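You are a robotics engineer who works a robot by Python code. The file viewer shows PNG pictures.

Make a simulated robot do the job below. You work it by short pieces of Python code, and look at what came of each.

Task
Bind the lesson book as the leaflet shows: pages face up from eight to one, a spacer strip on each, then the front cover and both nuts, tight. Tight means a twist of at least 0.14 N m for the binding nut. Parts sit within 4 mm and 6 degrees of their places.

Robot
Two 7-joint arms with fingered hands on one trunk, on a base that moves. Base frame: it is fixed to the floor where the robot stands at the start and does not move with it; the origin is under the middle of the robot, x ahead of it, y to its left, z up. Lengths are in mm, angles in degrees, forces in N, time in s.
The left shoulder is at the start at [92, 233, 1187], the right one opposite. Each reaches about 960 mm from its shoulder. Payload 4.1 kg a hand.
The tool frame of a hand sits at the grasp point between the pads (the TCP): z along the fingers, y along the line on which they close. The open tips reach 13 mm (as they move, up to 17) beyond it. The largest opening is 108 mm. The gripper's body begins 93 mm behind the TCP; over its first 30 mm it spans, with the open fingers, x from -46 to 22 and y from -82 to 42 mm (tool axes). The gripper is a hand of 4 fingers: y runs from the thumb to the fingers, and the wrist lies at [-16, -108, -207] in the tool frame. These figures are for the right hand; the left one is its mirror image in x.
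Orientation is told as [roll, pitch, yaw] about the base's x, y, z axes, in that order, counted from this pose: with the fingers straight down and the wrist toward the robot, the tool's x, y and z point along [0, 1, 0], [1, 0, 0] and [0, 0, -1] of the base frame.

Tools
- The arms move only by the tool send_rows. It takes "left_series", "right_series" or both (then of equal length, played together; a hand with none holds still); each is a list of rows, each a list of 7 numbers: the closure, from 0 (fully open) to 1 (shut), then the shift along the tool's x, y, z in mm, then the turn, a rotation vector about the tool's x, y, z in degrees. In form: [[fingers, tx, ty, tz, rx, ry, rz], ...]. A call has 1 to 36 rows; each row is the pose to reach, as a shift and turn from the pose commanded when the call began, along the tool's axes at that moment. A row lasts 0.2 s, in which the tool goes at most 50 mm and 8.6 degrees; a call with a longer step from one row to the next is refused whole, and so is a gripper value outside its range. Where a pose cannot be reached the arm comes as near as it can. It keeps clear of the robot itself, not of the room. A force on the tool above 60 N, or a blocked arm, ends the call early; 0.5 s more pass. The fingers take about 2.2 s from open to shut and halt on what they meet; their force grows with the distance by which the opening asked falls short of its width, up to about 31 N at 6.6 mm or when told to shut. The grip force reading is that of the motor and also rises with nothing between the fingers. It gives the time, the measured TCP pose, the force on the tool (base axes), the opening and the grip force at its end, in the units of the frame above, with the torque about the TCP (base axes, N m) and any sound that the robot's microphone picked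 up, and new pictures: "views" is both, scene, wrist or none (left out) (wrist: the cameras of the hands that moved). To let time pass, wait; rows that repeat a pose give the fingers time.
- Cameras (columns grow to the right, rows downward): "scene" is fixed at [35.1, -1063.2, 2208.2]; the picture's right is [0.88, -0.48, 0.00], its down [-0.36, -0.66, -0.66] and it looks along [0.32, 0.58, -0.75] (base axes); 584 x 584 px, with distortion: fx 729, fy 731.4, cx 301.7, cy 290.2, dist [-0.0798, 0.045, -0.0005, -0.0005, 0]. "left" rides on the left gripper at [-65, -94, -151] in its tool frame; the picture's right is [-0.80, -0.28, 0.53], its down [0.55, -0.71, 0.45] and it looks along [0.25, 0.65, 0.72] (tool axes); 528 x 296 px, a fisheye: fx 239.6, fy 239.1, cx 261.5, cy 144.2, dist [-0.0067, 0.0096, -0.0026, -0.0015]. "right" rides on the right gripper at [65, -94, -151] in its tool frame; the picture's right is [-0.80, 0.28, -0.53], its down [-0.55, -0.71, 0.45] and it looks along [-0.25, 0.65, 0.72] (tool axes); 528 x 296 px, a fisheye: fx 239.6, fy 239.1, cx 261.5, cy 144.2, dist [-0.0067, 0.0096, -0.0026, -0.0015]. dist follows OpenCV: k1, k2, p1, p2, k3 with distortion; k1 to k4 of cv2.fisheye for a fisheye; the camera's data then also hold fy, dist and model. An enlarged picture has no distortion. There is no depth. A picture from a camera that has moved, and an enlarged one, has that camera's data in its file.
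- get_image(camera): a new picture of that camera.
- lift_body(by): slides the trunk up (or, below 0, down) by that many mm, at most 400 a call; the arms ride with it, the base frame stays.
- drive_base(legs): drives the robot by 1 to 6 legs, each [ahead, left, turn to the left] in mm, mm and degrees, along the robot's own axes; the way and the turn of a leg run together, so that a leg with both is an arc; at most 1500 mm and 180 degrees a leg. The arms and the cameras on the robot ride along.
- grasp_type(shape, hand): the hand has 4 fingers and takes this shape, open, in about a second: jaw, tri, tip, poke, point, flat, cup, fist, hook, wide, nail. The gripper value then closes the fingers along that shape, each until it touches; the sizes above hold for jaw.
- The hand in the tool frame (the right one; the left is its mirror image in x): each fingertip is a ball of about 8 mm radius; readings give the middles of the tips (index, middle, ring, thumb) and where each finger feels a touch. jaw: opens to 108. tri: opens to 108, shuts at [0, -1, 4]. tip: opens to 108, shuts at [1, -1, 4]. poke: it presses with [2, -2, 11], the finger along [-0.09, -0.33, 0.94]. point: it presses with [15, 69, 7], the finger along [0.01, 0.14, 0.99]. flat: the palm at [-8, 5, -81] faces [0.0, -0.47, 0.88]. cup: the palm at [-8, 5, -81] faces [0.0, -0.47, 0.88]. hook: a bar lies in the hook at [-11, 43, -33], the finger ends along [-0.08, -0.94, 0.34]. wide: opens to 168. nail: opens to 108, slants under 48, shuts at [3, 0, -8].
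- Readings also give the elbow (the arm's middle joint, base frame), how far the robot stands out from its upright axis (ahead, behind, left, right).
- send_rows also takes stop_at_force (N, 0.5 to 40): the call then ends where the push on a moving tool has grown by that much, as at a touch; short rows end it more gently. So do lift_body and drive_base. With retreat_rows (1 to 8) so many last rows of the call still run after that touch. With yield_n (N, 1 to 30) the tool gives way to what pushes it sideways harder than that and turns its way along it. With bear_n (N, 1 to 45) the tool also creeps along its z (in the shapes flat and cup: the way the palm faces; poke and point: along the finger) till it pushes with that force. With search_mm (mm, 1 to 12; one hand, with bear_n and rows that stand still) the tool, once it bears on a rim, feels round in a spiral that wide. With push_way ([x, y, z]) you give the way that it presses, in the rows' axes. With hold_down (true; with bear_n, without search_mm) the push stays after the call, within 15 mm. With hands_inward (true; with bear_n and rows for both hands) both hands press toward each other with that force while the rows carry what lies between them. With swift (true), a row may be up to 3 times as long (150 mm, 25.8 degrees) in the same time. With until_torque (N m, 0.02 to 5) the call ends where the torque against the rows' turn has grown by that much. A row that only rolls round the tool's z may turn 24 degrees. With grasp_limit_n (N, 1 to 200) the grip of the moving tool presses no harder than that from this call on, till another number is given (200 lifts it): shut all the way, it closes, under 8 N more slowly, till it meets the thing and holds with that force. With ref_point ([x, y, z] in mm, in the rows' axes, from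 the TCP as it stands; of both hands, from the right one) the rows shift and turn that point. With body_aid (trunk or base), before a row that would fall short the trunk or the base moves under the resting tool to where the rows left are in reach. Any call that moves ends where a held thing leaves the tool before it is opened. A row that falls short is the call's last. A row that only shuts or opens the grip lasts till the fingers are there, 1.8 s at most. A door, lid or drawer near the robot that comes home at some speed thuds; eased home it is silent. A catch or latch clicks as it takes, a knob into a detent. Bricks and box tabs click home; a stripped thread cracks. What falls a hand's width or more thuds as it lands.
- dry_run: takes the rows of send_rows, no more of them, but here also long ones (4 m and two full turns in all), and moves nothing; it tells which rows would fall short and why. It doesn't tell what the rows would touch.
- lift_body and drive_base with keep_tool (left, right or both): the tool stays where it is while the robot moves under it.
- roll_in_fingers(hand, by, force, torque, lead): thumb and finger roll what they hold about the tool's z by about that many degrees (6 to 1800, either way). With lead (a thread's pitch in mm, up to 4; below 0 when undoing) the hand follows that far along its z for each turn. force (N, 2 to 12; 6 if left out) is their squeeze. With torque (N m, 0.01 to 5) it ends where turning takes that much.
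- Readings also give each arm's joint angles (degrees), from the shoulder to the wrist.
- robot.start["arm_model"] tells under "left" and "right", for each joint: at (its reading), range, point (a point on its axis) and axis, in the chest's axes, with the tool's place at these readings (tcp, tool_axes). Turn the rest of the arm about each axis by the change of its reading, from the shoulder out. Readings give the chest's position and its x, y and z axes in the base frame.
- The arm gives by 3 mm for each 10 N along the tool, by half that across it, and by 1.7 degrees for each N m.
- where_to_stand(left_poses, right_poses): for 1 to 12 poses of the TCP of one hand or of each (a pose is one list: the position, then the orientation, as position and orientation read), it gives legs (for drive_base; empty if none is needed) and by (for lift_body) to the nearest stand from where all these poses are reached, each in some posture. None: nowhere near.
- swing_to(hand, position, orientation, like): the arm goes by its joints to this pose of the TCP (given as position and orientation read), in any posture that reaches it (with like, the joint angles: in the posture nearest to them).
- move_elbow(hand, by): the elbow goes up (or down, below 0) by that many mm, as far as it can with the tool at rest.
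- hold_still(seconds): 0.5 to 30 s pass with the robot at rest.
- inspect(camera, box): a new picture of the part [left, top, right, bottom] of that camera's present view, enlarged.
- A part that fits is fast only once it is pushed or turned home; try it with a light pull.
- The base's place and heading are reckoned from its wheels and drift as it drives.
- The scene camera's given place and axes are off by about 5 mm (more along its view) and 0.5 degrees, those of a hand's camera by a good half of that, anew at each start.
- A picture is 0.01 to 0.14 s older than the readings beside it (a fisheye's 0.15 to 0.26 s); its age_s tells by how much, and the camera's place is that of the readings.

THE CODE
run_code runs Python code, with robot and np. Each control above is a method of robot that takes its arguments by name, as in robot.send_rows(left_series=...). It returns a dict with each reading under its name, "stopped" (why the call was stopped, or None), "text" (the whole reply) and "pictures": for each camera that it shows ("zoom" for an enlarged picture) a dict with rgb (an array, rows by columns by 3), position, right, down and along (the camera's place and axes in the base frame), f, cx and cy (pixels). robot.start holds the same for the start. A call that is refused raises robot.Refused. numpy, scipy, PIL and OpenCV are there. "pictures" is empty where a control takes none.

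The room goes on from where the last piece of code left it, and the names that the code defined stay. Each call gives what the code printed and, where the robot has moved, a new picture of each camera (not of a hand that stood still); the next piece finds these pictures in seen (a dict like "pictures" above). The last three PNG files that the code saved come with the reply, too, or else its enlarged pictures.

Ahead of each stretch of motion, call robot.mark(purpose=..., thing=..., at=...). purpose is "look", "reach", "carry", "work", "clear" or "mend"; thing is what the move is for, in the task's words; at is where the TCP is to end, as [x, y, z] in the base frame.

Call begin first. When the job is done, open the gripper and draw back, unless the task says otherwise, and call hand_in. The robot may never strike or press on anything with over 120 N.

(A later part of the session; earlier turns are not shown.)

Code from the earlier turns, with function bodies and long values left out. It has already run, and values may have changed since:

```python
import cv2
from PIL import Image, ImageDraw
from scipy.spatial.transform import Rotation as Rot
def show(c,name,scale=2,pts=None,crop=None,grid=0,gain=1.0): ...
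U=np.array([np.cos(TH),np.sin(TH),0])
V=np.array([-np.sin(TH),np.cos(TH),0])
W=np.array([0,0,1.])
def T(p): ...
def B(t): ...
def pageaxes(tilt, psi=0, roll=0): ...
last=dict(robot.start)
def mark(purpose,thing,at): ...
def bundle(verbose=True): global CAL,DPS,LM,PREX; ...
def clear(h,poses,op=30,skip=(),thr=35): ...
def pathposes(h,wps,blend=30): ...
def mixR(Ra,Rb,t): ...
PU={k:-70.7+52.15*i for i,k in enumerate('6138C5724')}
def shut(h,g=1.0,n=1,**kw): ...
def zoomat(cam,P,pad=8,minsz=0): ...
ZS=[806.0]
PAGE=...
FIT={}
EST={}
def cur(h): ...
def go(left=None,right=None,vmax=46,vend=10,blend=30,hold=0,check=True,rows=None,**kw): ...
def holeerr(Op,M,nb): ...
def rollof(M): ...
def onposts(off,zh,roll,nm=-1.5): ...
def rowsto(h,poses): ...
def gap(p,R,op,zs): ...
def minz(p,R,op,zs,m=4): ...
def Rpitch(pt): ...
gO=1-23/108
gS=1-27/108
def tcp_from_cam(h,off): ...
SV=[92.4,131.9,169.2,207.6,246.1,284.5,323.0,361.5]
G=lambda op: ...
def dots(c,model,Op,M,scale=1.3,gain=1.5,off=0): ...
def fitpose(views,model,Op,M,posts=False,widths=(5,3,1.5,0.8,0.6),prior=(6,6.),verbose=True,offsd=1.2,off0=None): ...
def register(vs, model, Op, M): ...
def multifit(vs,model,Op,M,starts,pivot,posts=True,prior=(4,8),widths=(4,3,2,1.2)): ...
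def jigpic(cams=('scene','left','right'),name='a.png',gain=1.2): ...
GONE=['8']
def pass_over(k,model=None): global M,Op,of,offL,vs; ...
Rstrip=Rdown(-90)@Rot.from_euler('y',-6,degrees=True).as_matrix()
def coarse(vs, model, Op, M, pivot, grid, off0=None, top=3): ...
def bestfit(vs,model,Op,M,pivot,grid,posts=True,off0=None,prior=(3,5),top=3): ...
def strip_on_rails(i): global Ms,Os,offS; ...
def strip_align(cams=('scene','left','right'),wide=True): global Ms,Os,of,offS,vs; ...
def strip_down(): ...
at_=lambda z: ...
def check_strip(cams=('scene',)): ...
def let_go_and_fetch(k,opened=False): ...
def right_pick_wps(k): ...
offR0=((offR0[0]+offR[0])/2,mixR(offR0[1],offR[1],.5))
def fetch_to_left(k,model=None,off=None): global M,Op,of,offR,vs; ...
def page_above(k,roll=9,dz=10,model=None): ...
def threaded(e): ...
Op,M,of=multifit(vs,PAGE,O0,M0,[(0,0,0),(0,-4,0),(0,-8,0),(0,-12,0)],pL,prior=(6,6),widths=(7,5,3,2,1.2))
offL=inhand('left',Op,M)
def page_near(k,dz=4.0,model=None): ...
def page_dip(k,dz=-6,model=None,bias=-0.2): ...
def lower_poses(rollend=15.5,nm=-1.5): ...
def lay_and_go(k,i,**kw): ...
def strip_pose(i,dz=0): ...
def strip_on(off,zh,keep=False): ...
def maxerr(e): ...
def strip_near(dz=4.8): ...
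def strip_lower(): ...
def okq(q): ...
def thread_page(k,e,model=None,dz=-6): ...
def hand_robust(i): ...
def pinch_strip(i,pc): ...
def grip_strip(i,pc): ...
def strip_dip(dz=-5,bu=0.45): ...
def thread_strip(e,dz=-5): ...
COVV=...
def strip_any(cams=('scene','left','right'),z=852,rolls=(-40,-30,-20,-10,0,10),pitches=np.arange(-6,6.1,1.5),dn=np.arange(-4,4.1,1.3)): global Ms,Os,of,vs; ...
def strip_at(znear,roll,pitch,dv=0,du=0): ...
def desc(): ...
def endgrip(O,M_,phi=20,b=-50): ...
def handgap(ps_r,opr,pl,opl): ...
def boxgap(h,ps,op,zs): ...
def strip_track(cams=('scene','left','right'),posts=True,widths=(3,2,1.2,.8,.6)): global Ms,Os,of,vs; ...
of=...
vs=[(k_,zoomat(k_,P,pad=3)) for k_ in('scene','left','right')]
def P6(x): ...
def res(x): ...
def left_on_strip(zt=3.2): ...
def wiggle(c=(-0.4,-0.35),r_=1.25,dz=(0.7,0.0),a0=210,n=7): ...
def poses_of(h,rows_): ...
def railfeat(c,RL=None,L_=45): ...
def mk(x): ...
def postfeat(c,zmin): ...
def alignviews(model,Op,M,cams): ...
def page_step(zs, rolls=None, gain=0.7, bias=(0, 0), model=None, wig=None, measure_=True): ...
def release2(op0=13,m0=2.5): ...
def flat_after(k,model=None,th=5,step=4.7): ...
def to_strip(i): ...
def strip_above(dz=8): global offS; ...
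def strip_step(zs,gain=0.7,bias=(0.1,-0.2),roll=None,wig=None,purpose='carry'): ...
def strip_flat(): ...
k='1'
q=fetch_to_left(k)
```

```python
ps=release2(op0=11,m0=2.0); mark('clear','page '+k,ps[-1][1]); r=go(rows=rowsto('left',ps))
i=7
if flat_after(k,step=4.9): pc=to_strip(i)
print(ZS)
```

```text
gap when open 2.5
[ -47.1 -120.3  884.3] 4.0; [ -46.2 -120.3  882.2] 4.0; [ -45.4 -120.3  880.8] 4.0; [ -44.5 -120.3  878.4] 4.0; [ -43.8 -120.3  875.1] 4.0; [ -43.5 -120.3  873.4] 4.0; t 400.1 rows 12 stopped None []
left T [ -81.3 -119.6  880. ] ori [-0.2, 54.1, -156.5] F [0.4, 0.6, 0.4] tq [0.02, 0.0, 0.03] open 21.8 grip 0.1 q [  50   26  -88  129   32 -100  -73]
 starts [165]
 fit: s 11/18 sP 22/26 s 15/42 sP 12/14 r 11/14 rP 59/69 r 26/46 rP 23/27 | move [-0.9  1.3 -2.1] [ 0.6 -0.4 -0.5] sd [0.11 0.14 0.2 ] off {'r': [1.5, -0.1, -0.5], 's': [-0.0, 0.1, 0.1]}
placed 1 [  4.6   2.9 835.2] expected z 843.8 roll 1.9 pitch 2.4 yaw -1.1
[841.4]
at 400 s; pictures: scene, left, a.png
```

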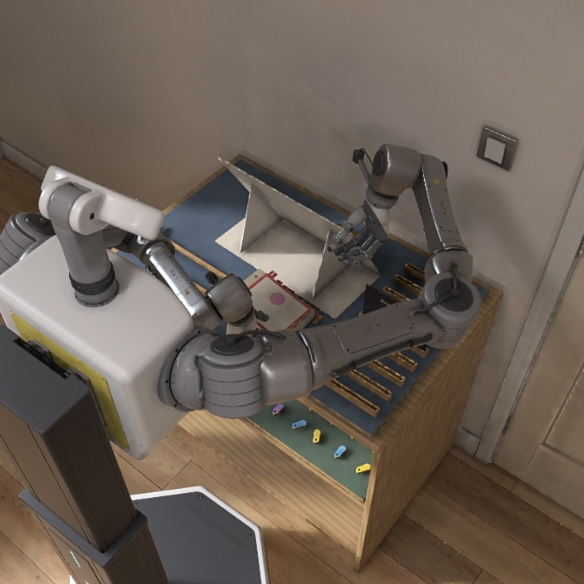

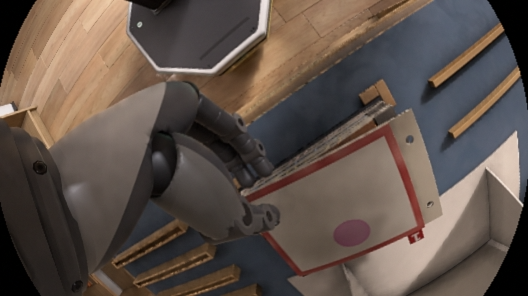

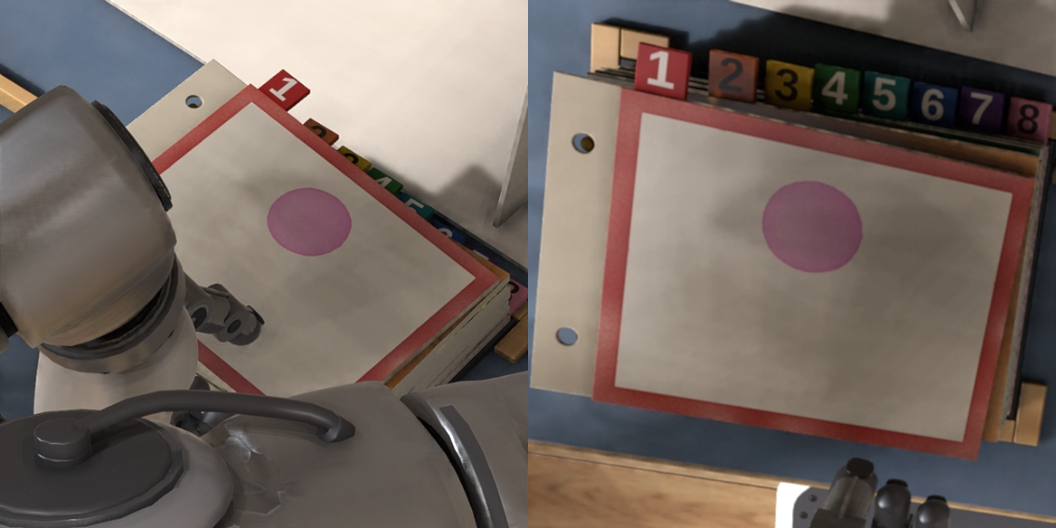

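```python
def page_track(O0,M0,grid=None,cams=('scene','left','right'),model=None):
    global Op,M,of,vs
    model=model or PAGE; vs=alignviews(model,O0,M0,cams)
    if grid: Op,M,of=bestfit(vs,model,O0,M0,O0,grid,prior=(4,4))
    else: Op,M,of=multifit(vs,model,O0,M0,[(0,0,0)],O0,prior=(4,4),widths=(4,3,2,1.2))
    e=holeerr(Op,M,model.get('nm',-1.5)); print(np.round(T(Op),1),e,'roll %.1f pitch %.1f yaw %.1f'%(rollof(M),np.degrees(np.arcsin(M[2,1])),np.degrees(np.arcsin(M[:,1]@V))))
    b=model['box']; print('corners',[np.round(T(Op+M@[a_,b_,-2.5]),1).tolist() for a_ in(b[0],b[1]) for b_ in(b[2],b[3])])
    Image.fromarray(np.hstack([dots(c,model,Op,M,1.0,off=of[k_],gain=1.2) for k_,c in vs[1::2]])).save('a.png'); return e
O0=B([-1,5,862.5]); M0=pageaxes(0,-2.5,-6.3)
e=page_track(O0,M0,dict(da=np.arange(-4,4.1,1.3),db=np.arange(-4,4.1,1.3),dn=[-1,0,1],yaw=np.arange(-2,2.1,.7)))
print(last['left_fingertips'],T(cur('left')[0]),T(tcp_from_cam('left',of['left'])))
```

```text
coarse [ 2.5  2.5  1.   0.   0.  -0.6] [953, 951, 950]
 fit: s 56/65 sP 16/18 s 117/131 sP 9/9 l 120/133 lP 57/59 l 176/195 lP 45/47 r 109/121 rP 41/58 r 197/214 rP 9/16 | move [0.  0.  0.1] [ 0. -0. -0.] sd [0.09 0.1  0.16] off {'l': [0.2, 1.5, -1.0], 'r': [2.0, 0.3, -1.0], 's': [-0.0, -0.0, -0.0]}
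[  1.1   2.4 863.9] [array([1.  , 4.57, 3.41]), array([ 0.71, -0.43,  3.53])] roll -6.5 pitch 0.1 yaw -3.5
corners [[-63.0, 18.6, 862.7], [66.7, 10.6, 862.9], [-73.9, -159.9, 842.3], [55.8, -167.9, 842.5]]
[[-9.1, 18.7, 4.0], [10.1, 20.5, 3.4], [27.0, 19.8, 0.8], [0.7, -20.4, 3.1]] [ -81.47 -120.12  879.05] [ -81.74 -119.99  880.9 ]
at 400 s; pictures: a.png
```

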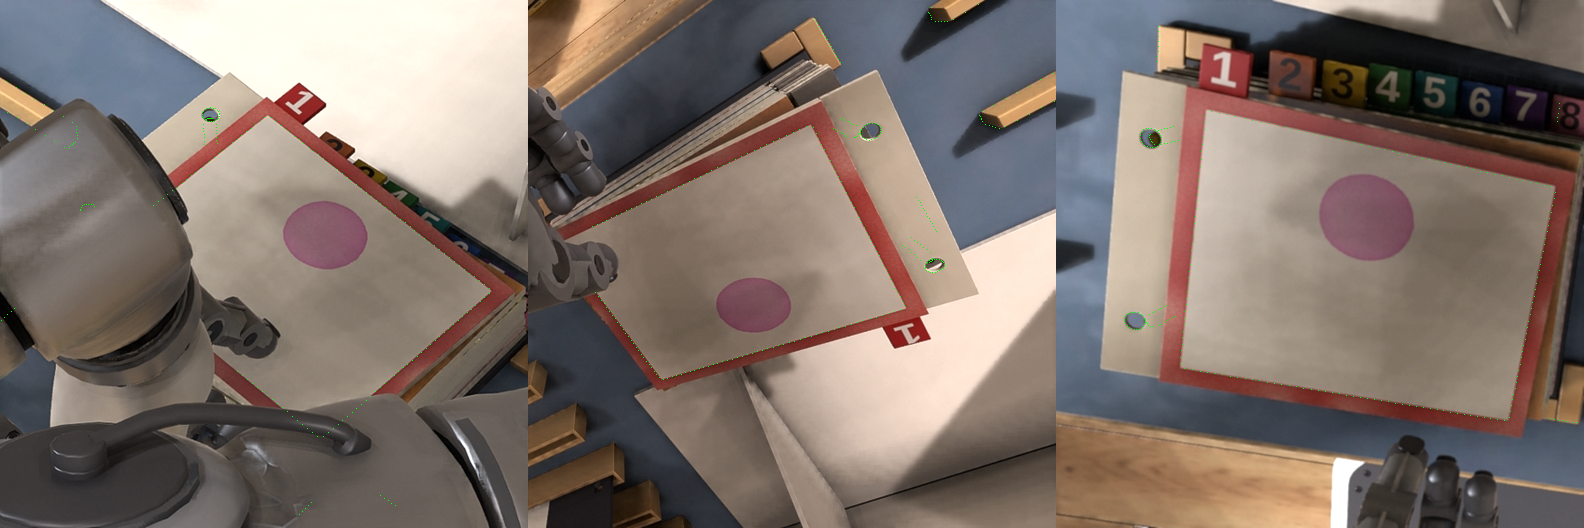

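```python
EST['left']=(tcp_from_cam('left',of['left']),cur('left')[1]); Rb=Rpitch(36)
ps=[(gO,B(x),Rb) for x in[(-81.5,-127,876.5),(-80.5,-139,869),(-78.5,-145,865.5),(-75,-145,865.5),(-72,-145,865.5),(-69.5,-145,865.5),(-67.3,-145,865.5),(-65.6,-145,865.5),(-64.7,-145,865.5),(-64.7,-145,865.5),(-64.7,-145,865.5)]]
print([round(gap(p,R,22,ZS[0]),1) for g,p,R in ps])
mark('mend','page 1',ps[-1][1]); r=go(rows=rowsto('left',ps),views='both')
Q=Rot.from_euler('z',3.3,degrees=True).as_matrix(); O0=LM['pn']+Q@(Op-LM['pn'])
e=page_track(O0,Q@M,dict(da=np.arange(-4,4.1,1.3),db=np.arange(-2.6,2.7,1.3),dn=[-1,0,1],yaw=np.arange(-2,2.1,.7),pitch=[-2,0,2]))
```

```text
[np.float64(20.2), np.float64(15.3), np.float64(12.2), np.float64(8.9), np.float64(6.2), np.float64(4.0), np.float64(2.2), np.float64(1.0), np.float64(0.4), np.float64(0.4), np.float64(0.4)]
t 402.4 rows 11 stopped None []
left T [ -64.7 -146.2  862.8] ori [-0.2, 54.1, -156.5] F [0.3, -0.2, -0.3] tq [0.03, 0.01, 0.0] open 21.8 grip 0.2 q [ 51  22 -88 122  33 -97 -74]
 coarse [-0.1  0.  -1.   0.   0.   0.1] [948, 947, 909]
 fit: s 38/53 sP 20/23 s 105/119 sP 14/16 l 118/131 lP 57/59 l 187/202 lP 43/48 r 110/120 rP 44/59 r 199/209 rP 9/18 | move [ 0.  -0.   0.1] [-0. -0. -0.] sd [0.09 0.1  0.15] off {'l': [-0.3, 0.4, -0.9], 'r': [1.5, 0.3, -0.7], 's': [-0.1, 0.0, -0.0]}
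[  0.9   4.  864. ] [array([0.75, 4.08, 3.57]), array([0.61, 3.21, 3.51])] roll -6.4 pitch -0.0 yaw -0.5
corners [[-63.9, 16.8, 862.9], [66.1, 15.6, 862.8], [-65.6, -162.0, 842.7], [64.4, -163.3, 842.6]]
at 402 s; pictures: scene, left, a.png
```

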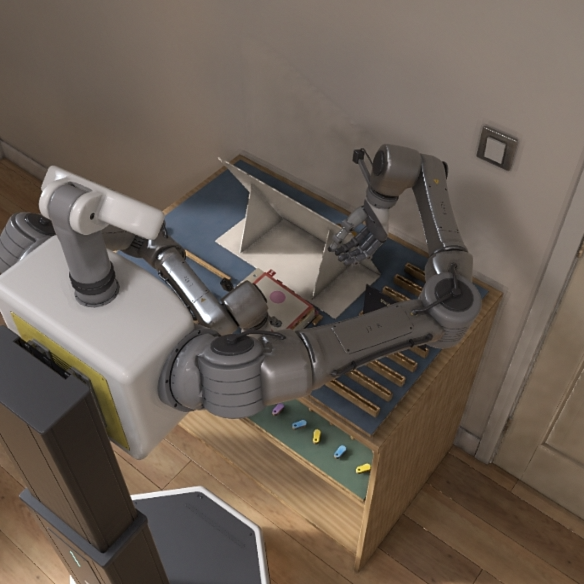

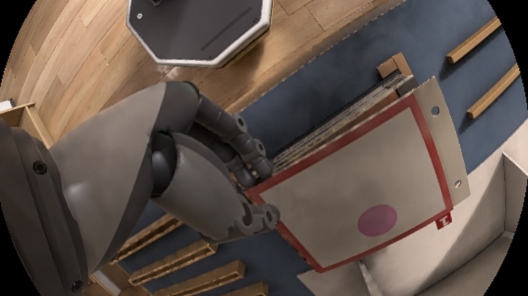

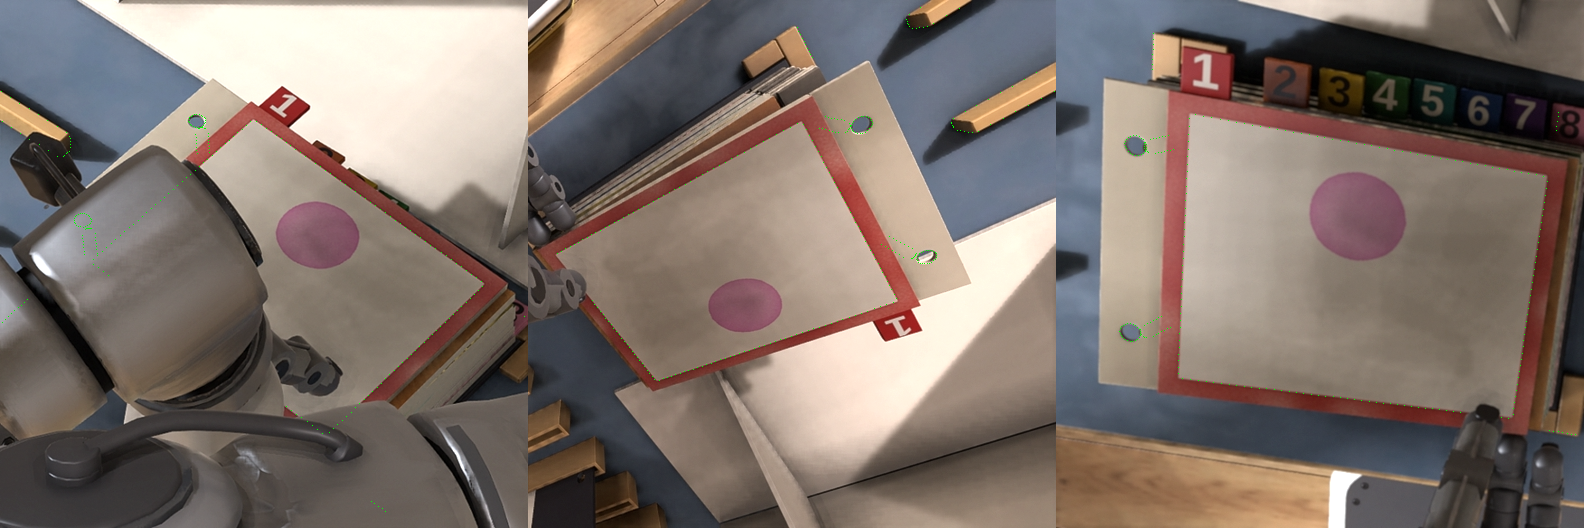

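```python
EST['left']=(tcp_from_cam('left',of['left']),cur('left')[1]); p1,Rb=cur('left'); RS=Rstrip
wl=[(gS,p1-U*22+W*12,Rb),(gS,B([-105,-70,912]),mixR(Rb,RS,.3)),(gS,B([-40,62,908]),mixR(Rb,RS,.88)),(gS,B([-17,62,876]),RS),(gS,B([-17,53,871]),RS)]
pp=pathposes('left',wl,16); print(boxgap('left',pp,26,866),clear('left',pp[4:],op=25,skip=tuple('p'+x for x in GONE)))
mark('mend','page 1',B([-17,41,871])); r=go(left=wl,vend=6,blend=16,hold=1,views='none')
vs=alignviews(PAGE,Op,M,('scene','left','right')); Op,M,of=multifit(vs,PAGE,Op,M,[(0,0,0)],Op,prior=(2,2),widths=(3,2,1.2))
pc=tcp_from_cam('left',of['left']); EST['left']=(pc,cur('left')[1]); print('hand',np.round(T(pc),1),holeerr(Op,M,-1.5),np.round([T(pc+cur('left')[1]@np.array(t_)) for t_ in last['left_fingertips']],1))
jigpic()
```

```text
[-1. 12. 18. 21. 23. 24. 25. 27. 29. 32. 34. 37. 40. 40. 38. 36. 34. 32. 31. 30. 29. 29. 28. 28. 27. 27. 27. 27. 27. 27. 28. 29. 30. 32. 32. 29. 24.
 21. 15.  5.] {'posts': 23}
t 406.8 rows 18 stopped None []
left T [-14.2  52.7 871.1] ori [-6.1, 0.0, -66.4] F [0.1, -0.4, 0.5] tq [0.05, 0.03, 0.0] open 26.0 grip 0.0 q [ 29  44 -34 108  83 -80 -43]
 starts [878]
 fit: s 127/137 sP 37/37 s 191/202 sP 15/16 l 34/44 lP 38/45 l 93/102 lP 0/7 r 104/118 rP 19/33 r 196/213 rP 13/13 | move [ 0.1 -0.   0.1] [ 0. -0. -0.] sd [0.07 0.09 0.11] off {'l': [1.8, -0.1, 0.6], 'r': [0.4, -0.2, -0.0], 's': [-0.1, 0.0, -0.0]}
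hand [-16.9  53.9 870.7] [array([0.93, 4.25, 2.74]), array([0.79, 3.65, 2.99])] [[-26.8  33.2 868.1]
 [ -8.9  33.  865.7]
 [ 10.2  32.1 868. ]
 [-16.3  76.9 867.5]]
at 407 s; pictures: scene, left, a.png
```

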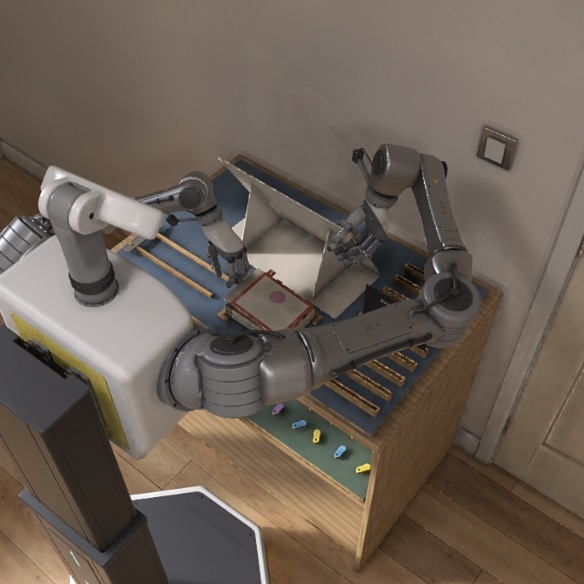

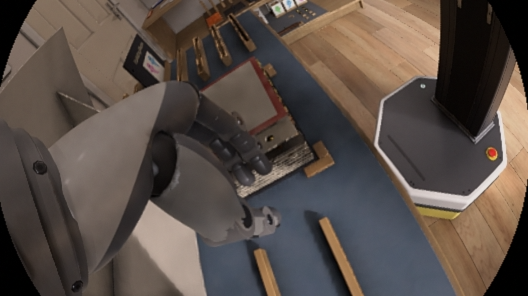

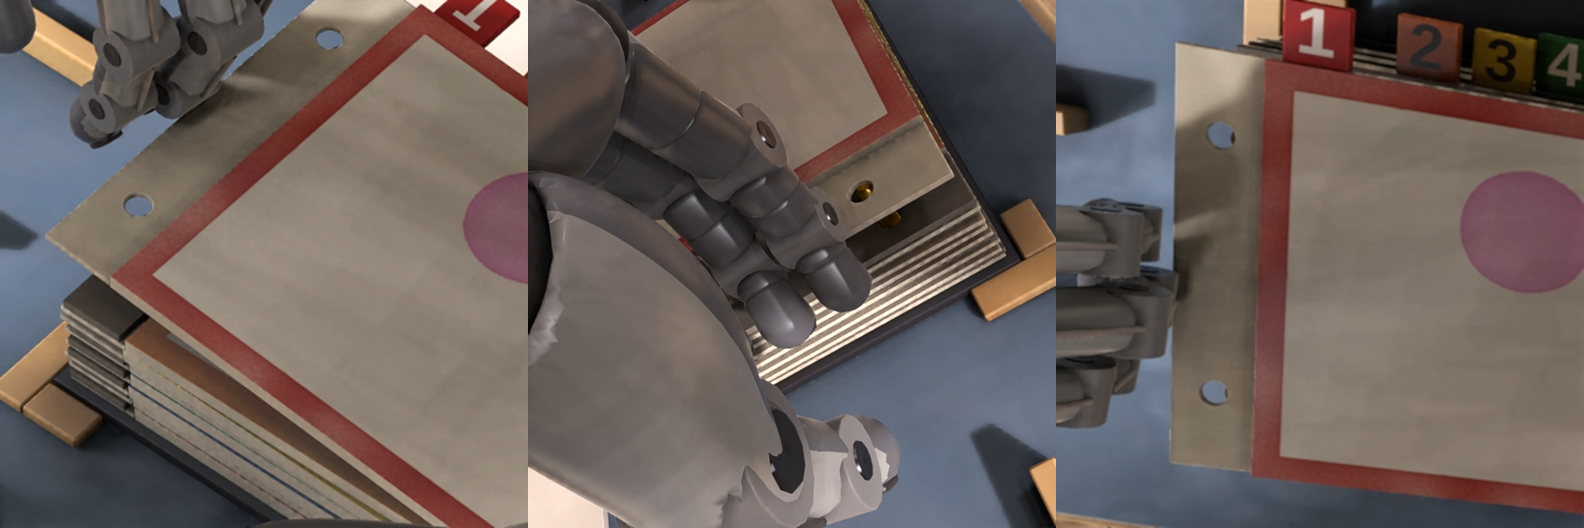

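```python
p0,Ra=cur('left'); ps=[(gS,p0-V*s_-W*min(1,s_/6),Ra) for s_ in(3.5,7,8.8,10,11.1,12.2,13.2,13.2,13.2)]
mark('mend','page 1',ps[-1][1]); r=go(rows=rowsto('left',ps),views='both'); jigpic(name='b.png')
def page_where(model=None,th=5):
    global Op,M,of,vs
    model=model or PAGE; best=[]; vs=alignviews(model,B([.3,.5,853]),pageaxes(0,0,-3),('scene','left','right'))
    for z_ in(863.5,853.4,ZS[0]+th/2):
        O0=B([.4,.7,z_]); M0=pageaxes(0,0,-np.degrees(np.arcsin((z_-ZS[0]-th/2)/168))); off0=register(vs,model,O0,M0)
        O1,M1,of=fitpose(vs,model,O0,M0,posts=True,widths=(4,3,2,1.2,.8),prior=(3,3),verbose=False,off0=off0); best.append((FIT['good'],O1,M1,of))
    print([int(b[0]) for b in best]); _,O1,M1,of=max(best,key=lambda b:b[0]); Op,M,of=fitpose(vs,model,O1,M1,posts=True,widths=(1.2,.8,.6),prior=(3,3),off0=of)
    e=holeerr(Op,M,model.get('nm',-1.5)); print(np.round(T(Op),1),e,'roll %.1f pitch %.1f yaw %.1f'%(rollof(M),np.degrees(np.arcsin(M[2,1])),np.degrees(np.arcsin(M[:,1]@V)))); return e
e=page_where()
```

```text
t 408.7 rows 9 stopped None []
left T [-15.6  41.  868.5] ori [-6.1, 0.0, -66.4] F [0.0, 0.1, -0.3] tq [0.0, -0.02, 0.02] open 26.0 grip 0.1 q [ 30  42 -34 109  82 -80 -42]
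[402, 1004, 1003]
 fit: s 131/135 sP 68/78 s 188/196 sP 38/54 l 42/46 lP 52/61 l 98/101 lP 20/25 r 100/113 rP 38/65 r 193/211 rP 32/46 | move [ 0. -0. -0.] [-0. -0.  0.] sd [0.04 0.04 0.07] off {'l': [0.1, 1.1, 0.4], 'r': [-0.3, -0.0, -0.4], 's': [-0.1, 0.2, 0.2]}
[  0.3   0.7 843.8] [array([  0.14,   0.22, -16.84]), array([  0.01,   0.1 , -16.61])] roll -0.1 pitch 0.2 yaw -0.0
at 409 s; pictures: scene, left, b.png
```

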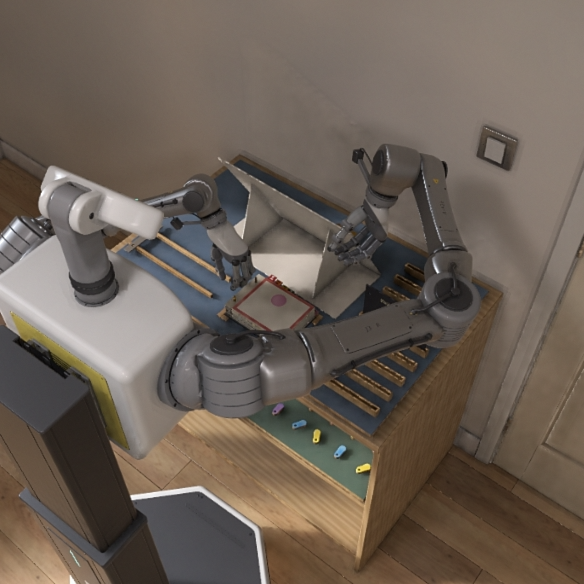

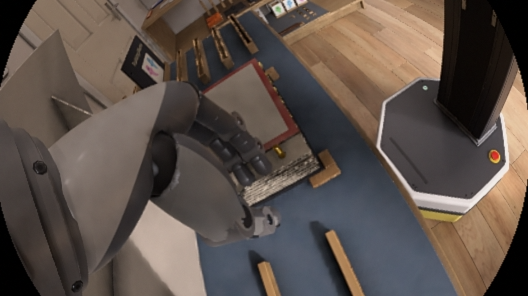

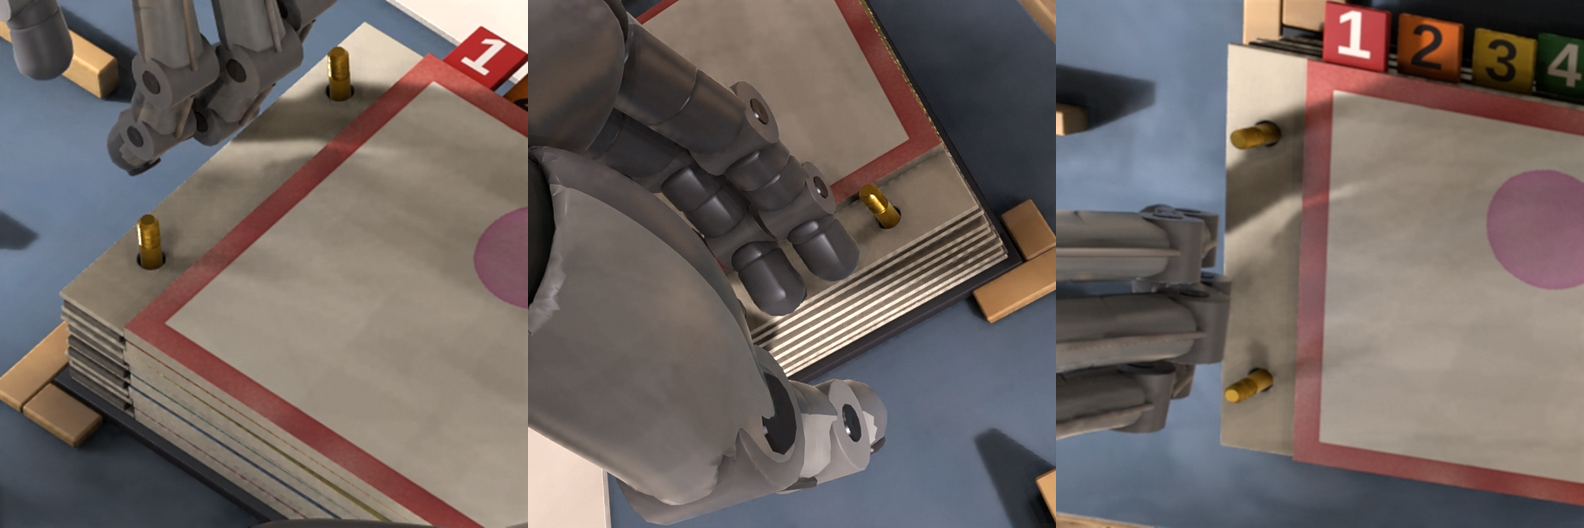

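```python
ZS[0]=846.3; i=7; SV[7]+=0.8
pS,RS=strip_pose(i,15); mark('reach','spacer strip',strip_pose(i)[0])
r=go(left=[(gS,B([-16,75,869]),RS),(gS,pS+W*18-V*20,RS),(gS,pS,RS)],vend=5,blend=18,hold=2,views='both'); pc=hand_robust(i)
grip_strip(i,pc); SB=[-0.3,-0.3]; e=strip_above(8.5)
```

```text
t 412.0 rows 13 stopped None []
left T [-18.  359.8 832.6] ori [-6.1, 0.0, -66.4] F [0.8, 0.3, 0.1] tq [0.0, 0.0, -0.01] open 26.0 grip 0.1 q [ 27  57 -23  73  99 -91 -86]
 hand [-17.6 360.2 832.5] singles [[-17.6, 360.2, 832.5]] reading [-18.  359.8 832.6]
t 413.3 rows 6 stopped None []
left T [-15.6 360.6 820.5] ori [-6.1, 0.0, -66.4] F [-0.6, -0.1, 0.8] tq [0.01, 0.03, 0.0] open 26.0 grip 0.0 q [ 27  56 -23  71  98 -91 -88]
 hand [-15.7 359.2 820.2] singles [[-15.7, 359.2, 820.2]] reading [-15.6 360.6 820.5]
Traceback (most recent call last):
  File "code164", line 4, in <module>
    grip_strip(i,pc); SB=[-0.3,-0.3]; e=strip_above(8.5)
    ~~~~~~~~~~^^^^^^
  File "code106", line 15, in grip_strip
    if not -1.0<pc[2]-p[2]<0.8: raise RuntimeError('height')
                                ^^^^^^^^^^^^^^^^^^^^^^^^^^^^
RuntimeError: height
at 413 s; pictures: scene, left, 1226_zoom.png, 1230_zoom.png, 1231_zoom.png
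```

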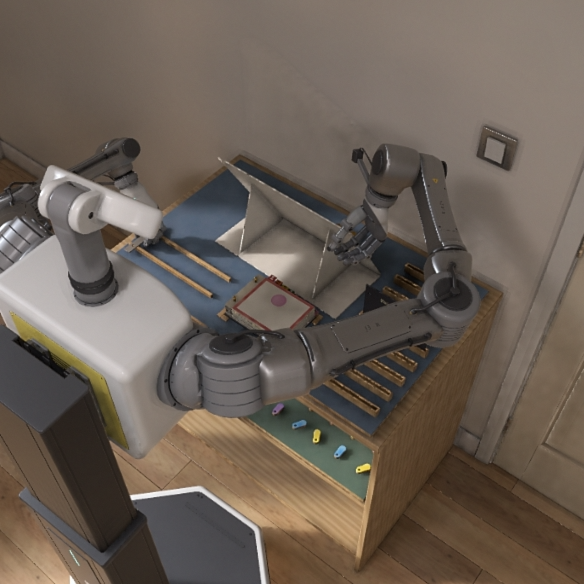

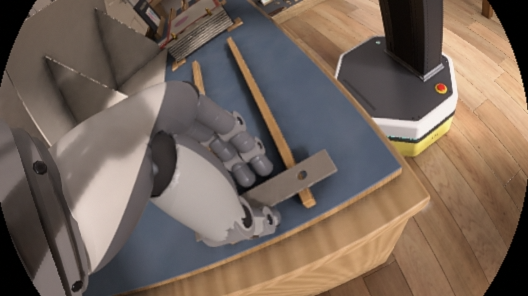

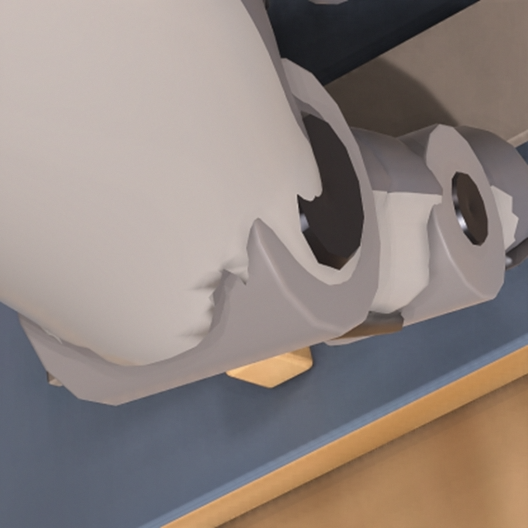

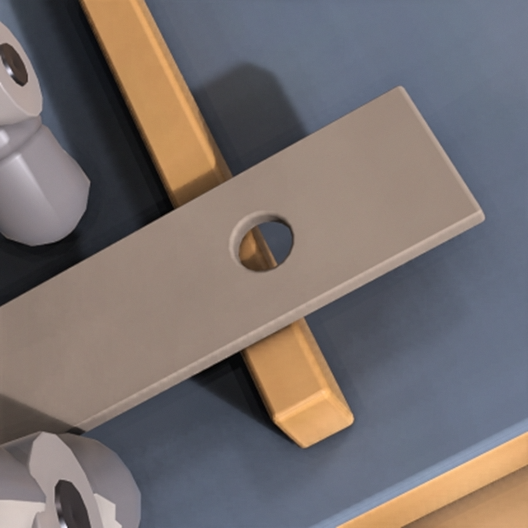

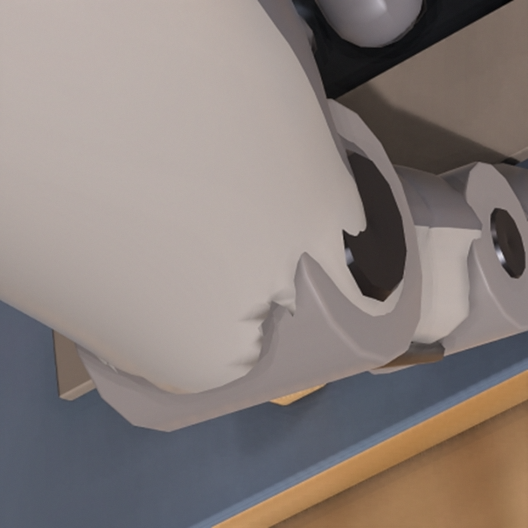

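```python
p0,Ra=cur('left'); r=go(rows=rowsto('left',[(gS,p0-W*0.9,Ra)]*3),views='none'); pc=hand_robust(i)
assert 818.0<pc[2]<819.9
pinch_strip(i,pc); SB=[-0.3,-0.3]; e=strip_above(8.5)
```

```text
t 414.0 rows 3 stopped None []
left T [-16.7 360.1 819.8] ori [-6.1, 0.0, -66.4] F [-0.7, 0.8, 0.3] tq [0.04, 0.02, 0.01] open 26.0 grip 0.1 q [ 27  56 -23  71  98 -90 -88]
 hand [-16.5 359.1 819.4] singles [[-16.5, 359.1, 819.4]] reading [-16.7 360.1 819.8]
t 415.4 None ['left_touch: [[-9.0, 11.5, 5.0], [9.4, 9.7, 4.9], [27.1, 7.6, 1.5], [1.6, -10.6, 3.7]]']
left T [-16.7 360.  820. ] ori [-6.1, 0.0, -66.4] F [-0.5, -0.2, 0.4] tq [0.0, 0.01, 0.02] open 15.1 grip 5.8 q [ 27  56 -23  71  98 -90 -88]
[[-8.5, 15.8, 5.3], [8.5, 16.8, 4.5], [27.7, 14.7, 1.8], [0.1, -16.4, 2.8]]
 coarse [0.75 0.   0.   0.   0.   4.  ] [166, 168, 168]
 fit: s 81/89 l 87/100 | move [-0.3 -0.   0.3] [-0.  0.  0.] sd [0.75 0.85 0.86] off {'l': [0.1, 0.4, 0.7], 's': [-0.1, -0.3, -0.5]}
strip [-10.2 358.7 817.3] roll -0.9 pitch -0.3 yaw 4.1 [6.6 0.4 1.5]
t 420.4 rows 19 stopped None ['left_touch: [[-9.6, 10.1, 5.5], [8.7, 9.2, 3.8], [27.4, 8.1, 0.6], [0.2, -12.2, 2.6]]']
left T [ -6.2   0.5 871.1] ori [-5.7, -0.9, -70.4] F [0.6, -0.2, 0.1] tq [0.0, -0.02, -0.01] open 15.4 grip 5.5 q [ 33  38 -37 106  82 -81 -43]
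 coarse [ 0.  -1.   1.2  1.5  0.  -1. ] [375, 377, 378]
 fit: s 84/93 sP 57/58 l 82/96 lP 37/45 r 93/103 rP 24/34 | move [ 0.  -0.   0.1] [ 0.  -0.1 -0. ] sd [0.09 0.12 0.18] off {'l': [-0.3, 2.3, 0.9], 'r': [0.4, 1.6, -0.9], 's': [-0.0, 0.0, 0.0]}
[array([-1.12,  0.46,  6.59]), array([-1.27, -0.11,  8.04])] roll 0.8 pitch 1.0 [ 5.6 -0.5  2.7]
at 420 s; pictures: scene, left, a.png
```

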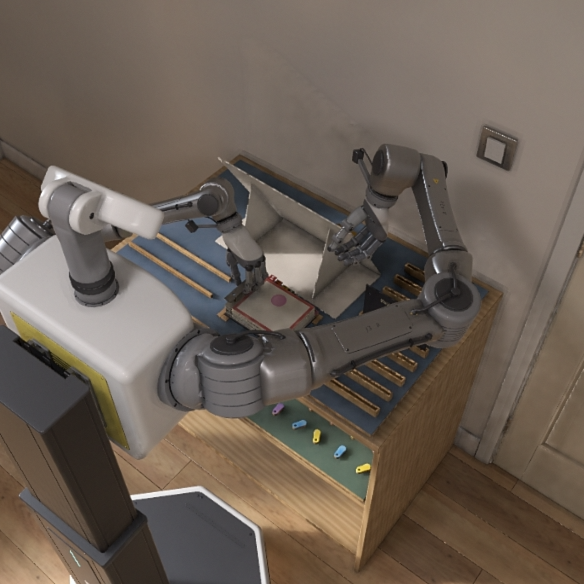

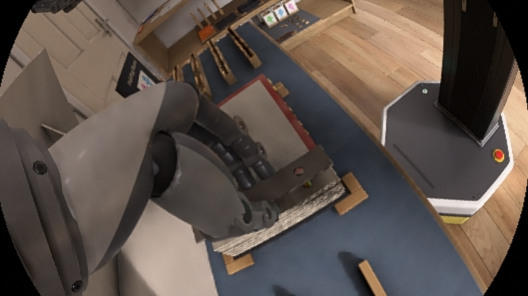

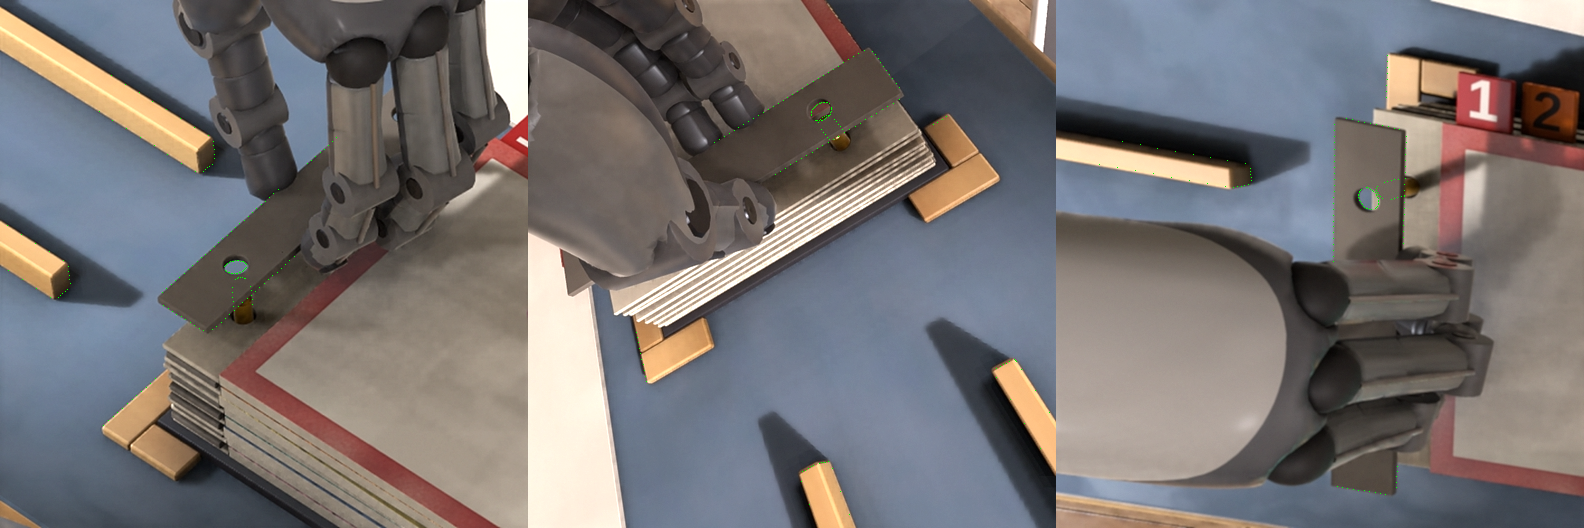

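```python
e=strip_step([5.8,4.0,2.4,0.8,-1.0,-2.5,-3.2,-3.2,-3.2],gain=0.72,bias=(0.1,-0.45),roll=1.5)
```

```text
t 422.7 rows 9 stopped None ['left_touch: [[-9.0, 9.6, 5.0], [8.8, 9.3, 4.1], [25.9, 7.9, -0.2], [1.3, -11.0, 3.0]]']
left T [ -4.7   1.9 860.5] ori [-6.5, -1.6, -70.3] F [0.1, -0.9, -0.5] tq [-0.02, 0.02, 0.01] open 15.5 grip 5.8 q [ 33  38 -37 104  82 -80 -44]
[0.09, 0.06, -0.05]
 coarse [-0.75  0.    1.    1.    0.   -1.  ] [356]
 fit: s 68/81 sP 56/57 l 81/90 lP 40/51 r 92/101 rP 23/34 | move [-0.  0. -0.] [-0. -0.  0.] sd [0.09 0.1  0.15] off {'l': [-0.3, 0.6, 0.9], 'r': [0.6, 1.3, -0.5], 's': [0.0, -0.0, 0.0]}
[array([ 0.41,  1.5 , -3.63]), array([ 0.27,  0.85, -3.1 ])] roll 1.5 pitch 0.4 [ 6.  -1.6  2.8]
at 423 s; pictures: scene, left, a.png
```

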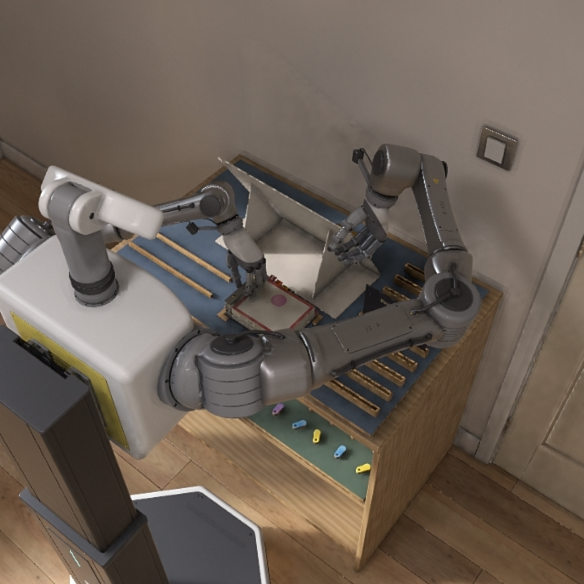

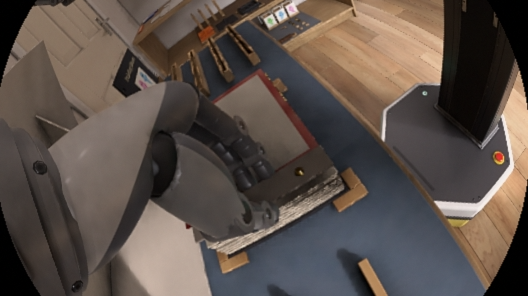

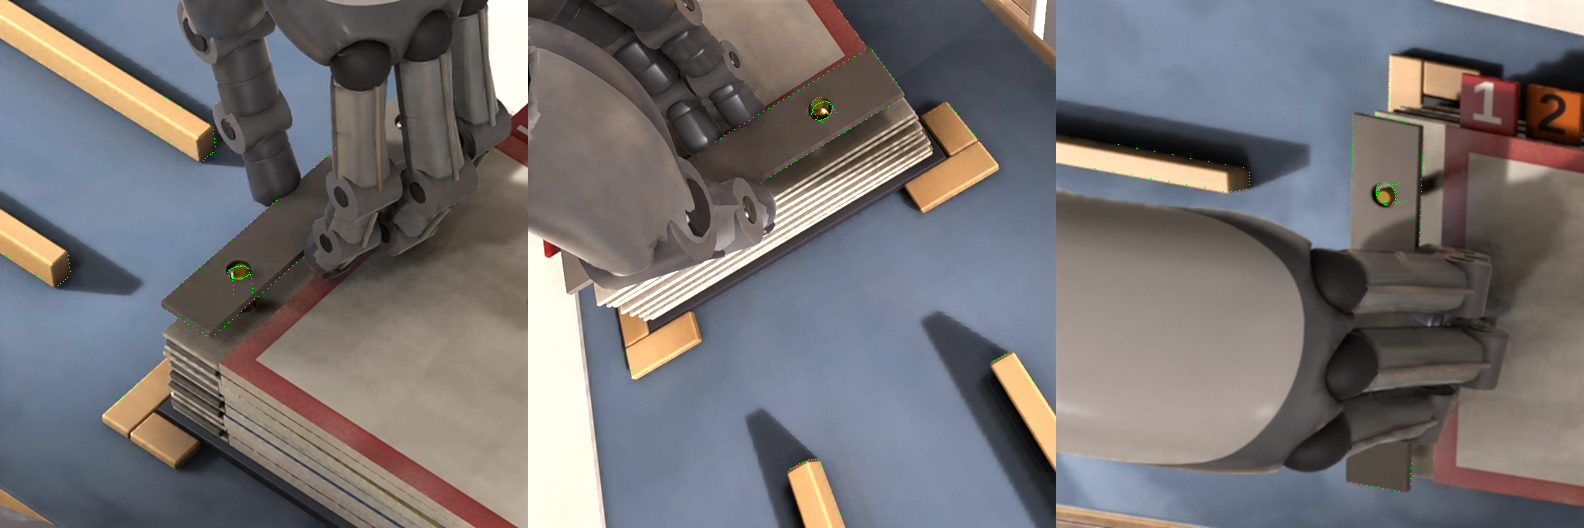

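```python
e=strip_step([-3.5,-3.5,-3.5],gain=0.72,bias=(0.05,-0.3),roll=1.0)
```

```text
t 423.8 rows 3 stopped None ['left_touch: [[-9.0, 9.8, 5.4], [9.7, 9.0, 5.0], [26.6, 8.0, 0.6], [0.2, -10.7, 4.2]]']
left T [ -5.5   0.6 860.9] ori [-6.8, -1.2, -69.9] F [0.3, 0.8, 0.0] tq [0.01, -0.01, -0.01] open 15.0 grip 6.0 q [ 33  37 -37 104  82 -80 -43]
[-0.31, 0.03, 0.56]
 coarse [ 0.75  0.   -1.   -1.    0.    0.  ] [342]
 fit: s 72/82 sP 56/64 l 72/95 lP 40/51 r 79/90 rP 24/34 | move [-0.  -0.  -0.1] [-0.   0.1  0. ] sd [0.09 0.1  0.16] off {'l': [1.0, 1.2, 0.2], 'r': [0.6, 1.3, -0.4], 's': [0.0, -0.0, -0.0]}
[array([ 0.06, -0.46, -4.33]), array([-0.08, -0.53, -4.84])] roll 1.3 pitch -0.4 [ 6.1 -0.8  4. ]
at 424 s; pictures: scene, a.png
```

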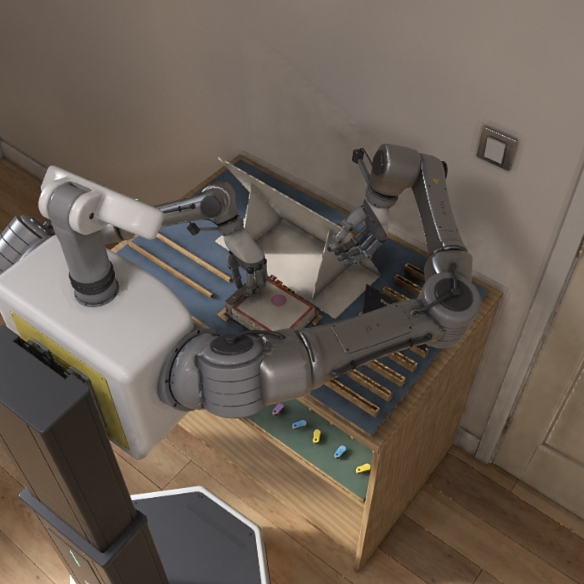

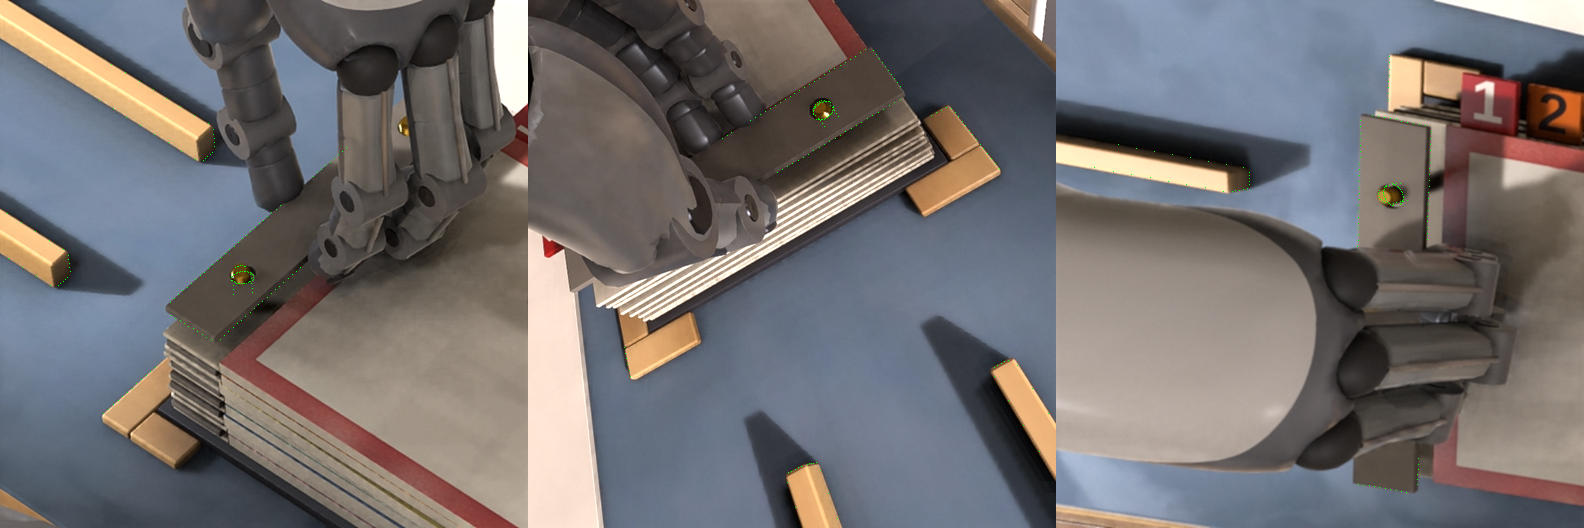

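```python
mark('clear','spacer strip',cur('left')[0]); r=shut('left',g=G(30),n=2); ok=strip_flat(); print(ok)
```

```text
t 425.4 None []
left T [ -5.4   0.5 860.7] ori [-6.8, -1.2, -69.9] F [0.2, -0.1, -0.5] tq [0.01, 0.03, 0.0] open 28.4 grip 0.2 q [ 33  37 -37 104  82 -80 -43]
[[-10.2, 23.1, 4.8], [9.9, 23.1, 4.3], [27.2, 22.8, 0.4], [2.3, -23.8, 3.3]]
 coarse [-1.  1.  0.  0.  0.  0.] [420, 422]
 fit: s 101/105 sP 56/68 l 86/97 lP 51/67 r 91/94 rP 31/51 | move [-0.  0. -0.] [-0. -0.  0.] sd [0.06 0.06 0.12] off {'l': [1.1, 1.2, 0.1], 'r': [0.3, 1.2, -0.5], 's': [0.0, 0.0, 0.0]}
strip lies [  0.9   1.4 844.7] expected z 844.8 roll -0.6 pitch 0.2
True
at 425 s; pictures: scene, left, b.png
```

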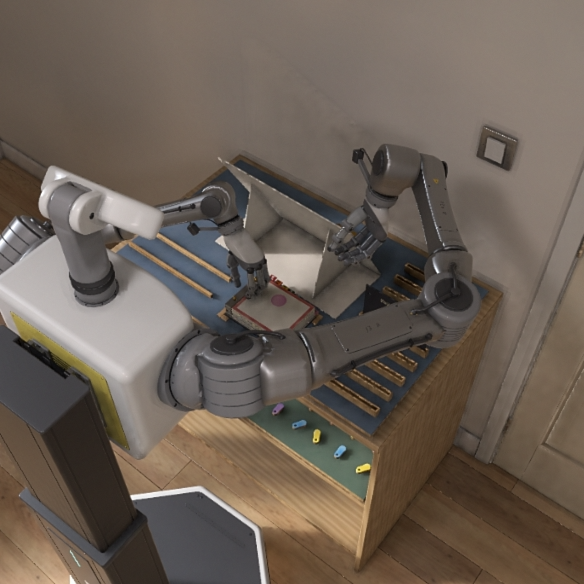

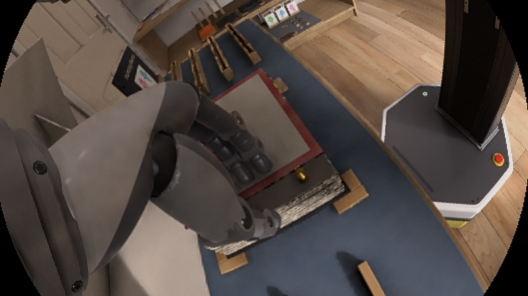

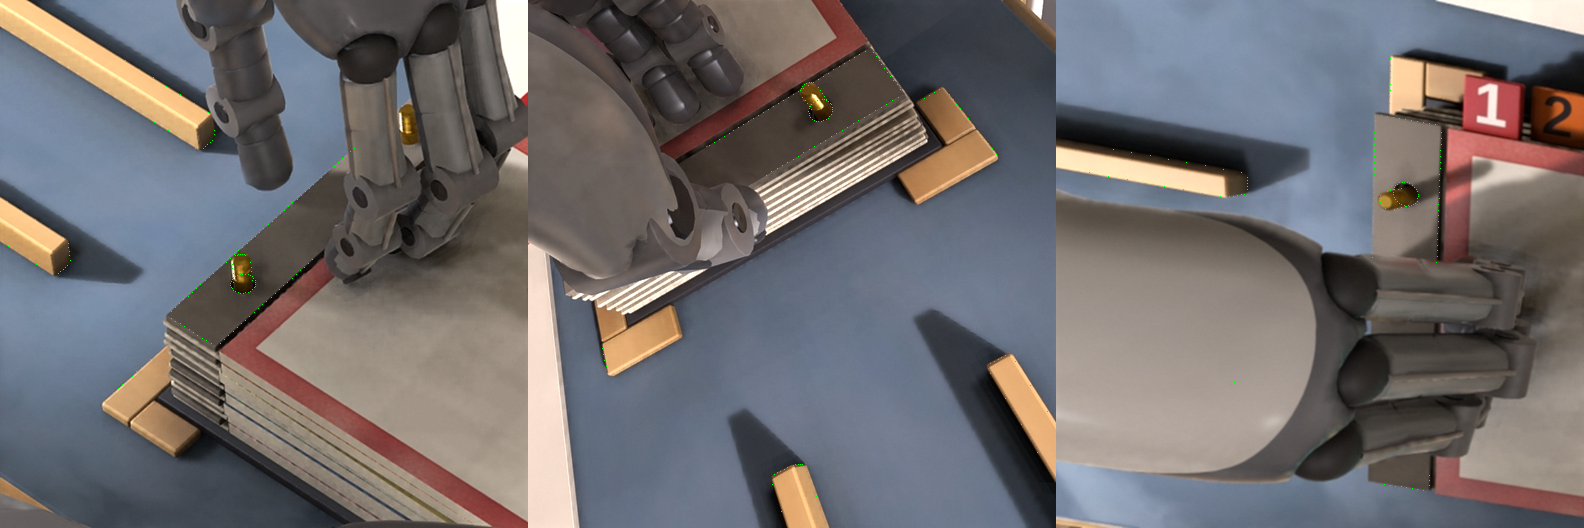

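```python
print(PU,PAGE['box'],np.round(offR0[0],1))
COVV.append(('scene',zoomat('scene',[B([138,-255,800]),B([138,-255,940]),B([138,-450,800]),B([138,-450,940])],pad=2)))
COVV.append(('right',zoomat('right',[B([138,-255,800]),B([138,-255,940]),B([138,-450,800]),B([138,-450,940])],pad=2)))
ims=[cv2.resize(c['rgb'],(400,400)) for k_,c in COVV]; ims+=[ims[0]*0]*(8-len(ims))
show(np.vstack([np.hstack(ims[:4]),np.hstack(ims[4:8])]),'a.png',1,gain=1.8)
```

```text
{'6': -70.7, '1': -18.550000000000004, '3': 33.599999999999994, '8': 85.74999999999999, 'C': 137.89999999999998, '5': 190.05, '7': 242.2, '2': 294.35, '4': 346.5} (-12, 168, -65, 65) [83.7  6.1 53.3]
at 425 s; pictures: a.png
```

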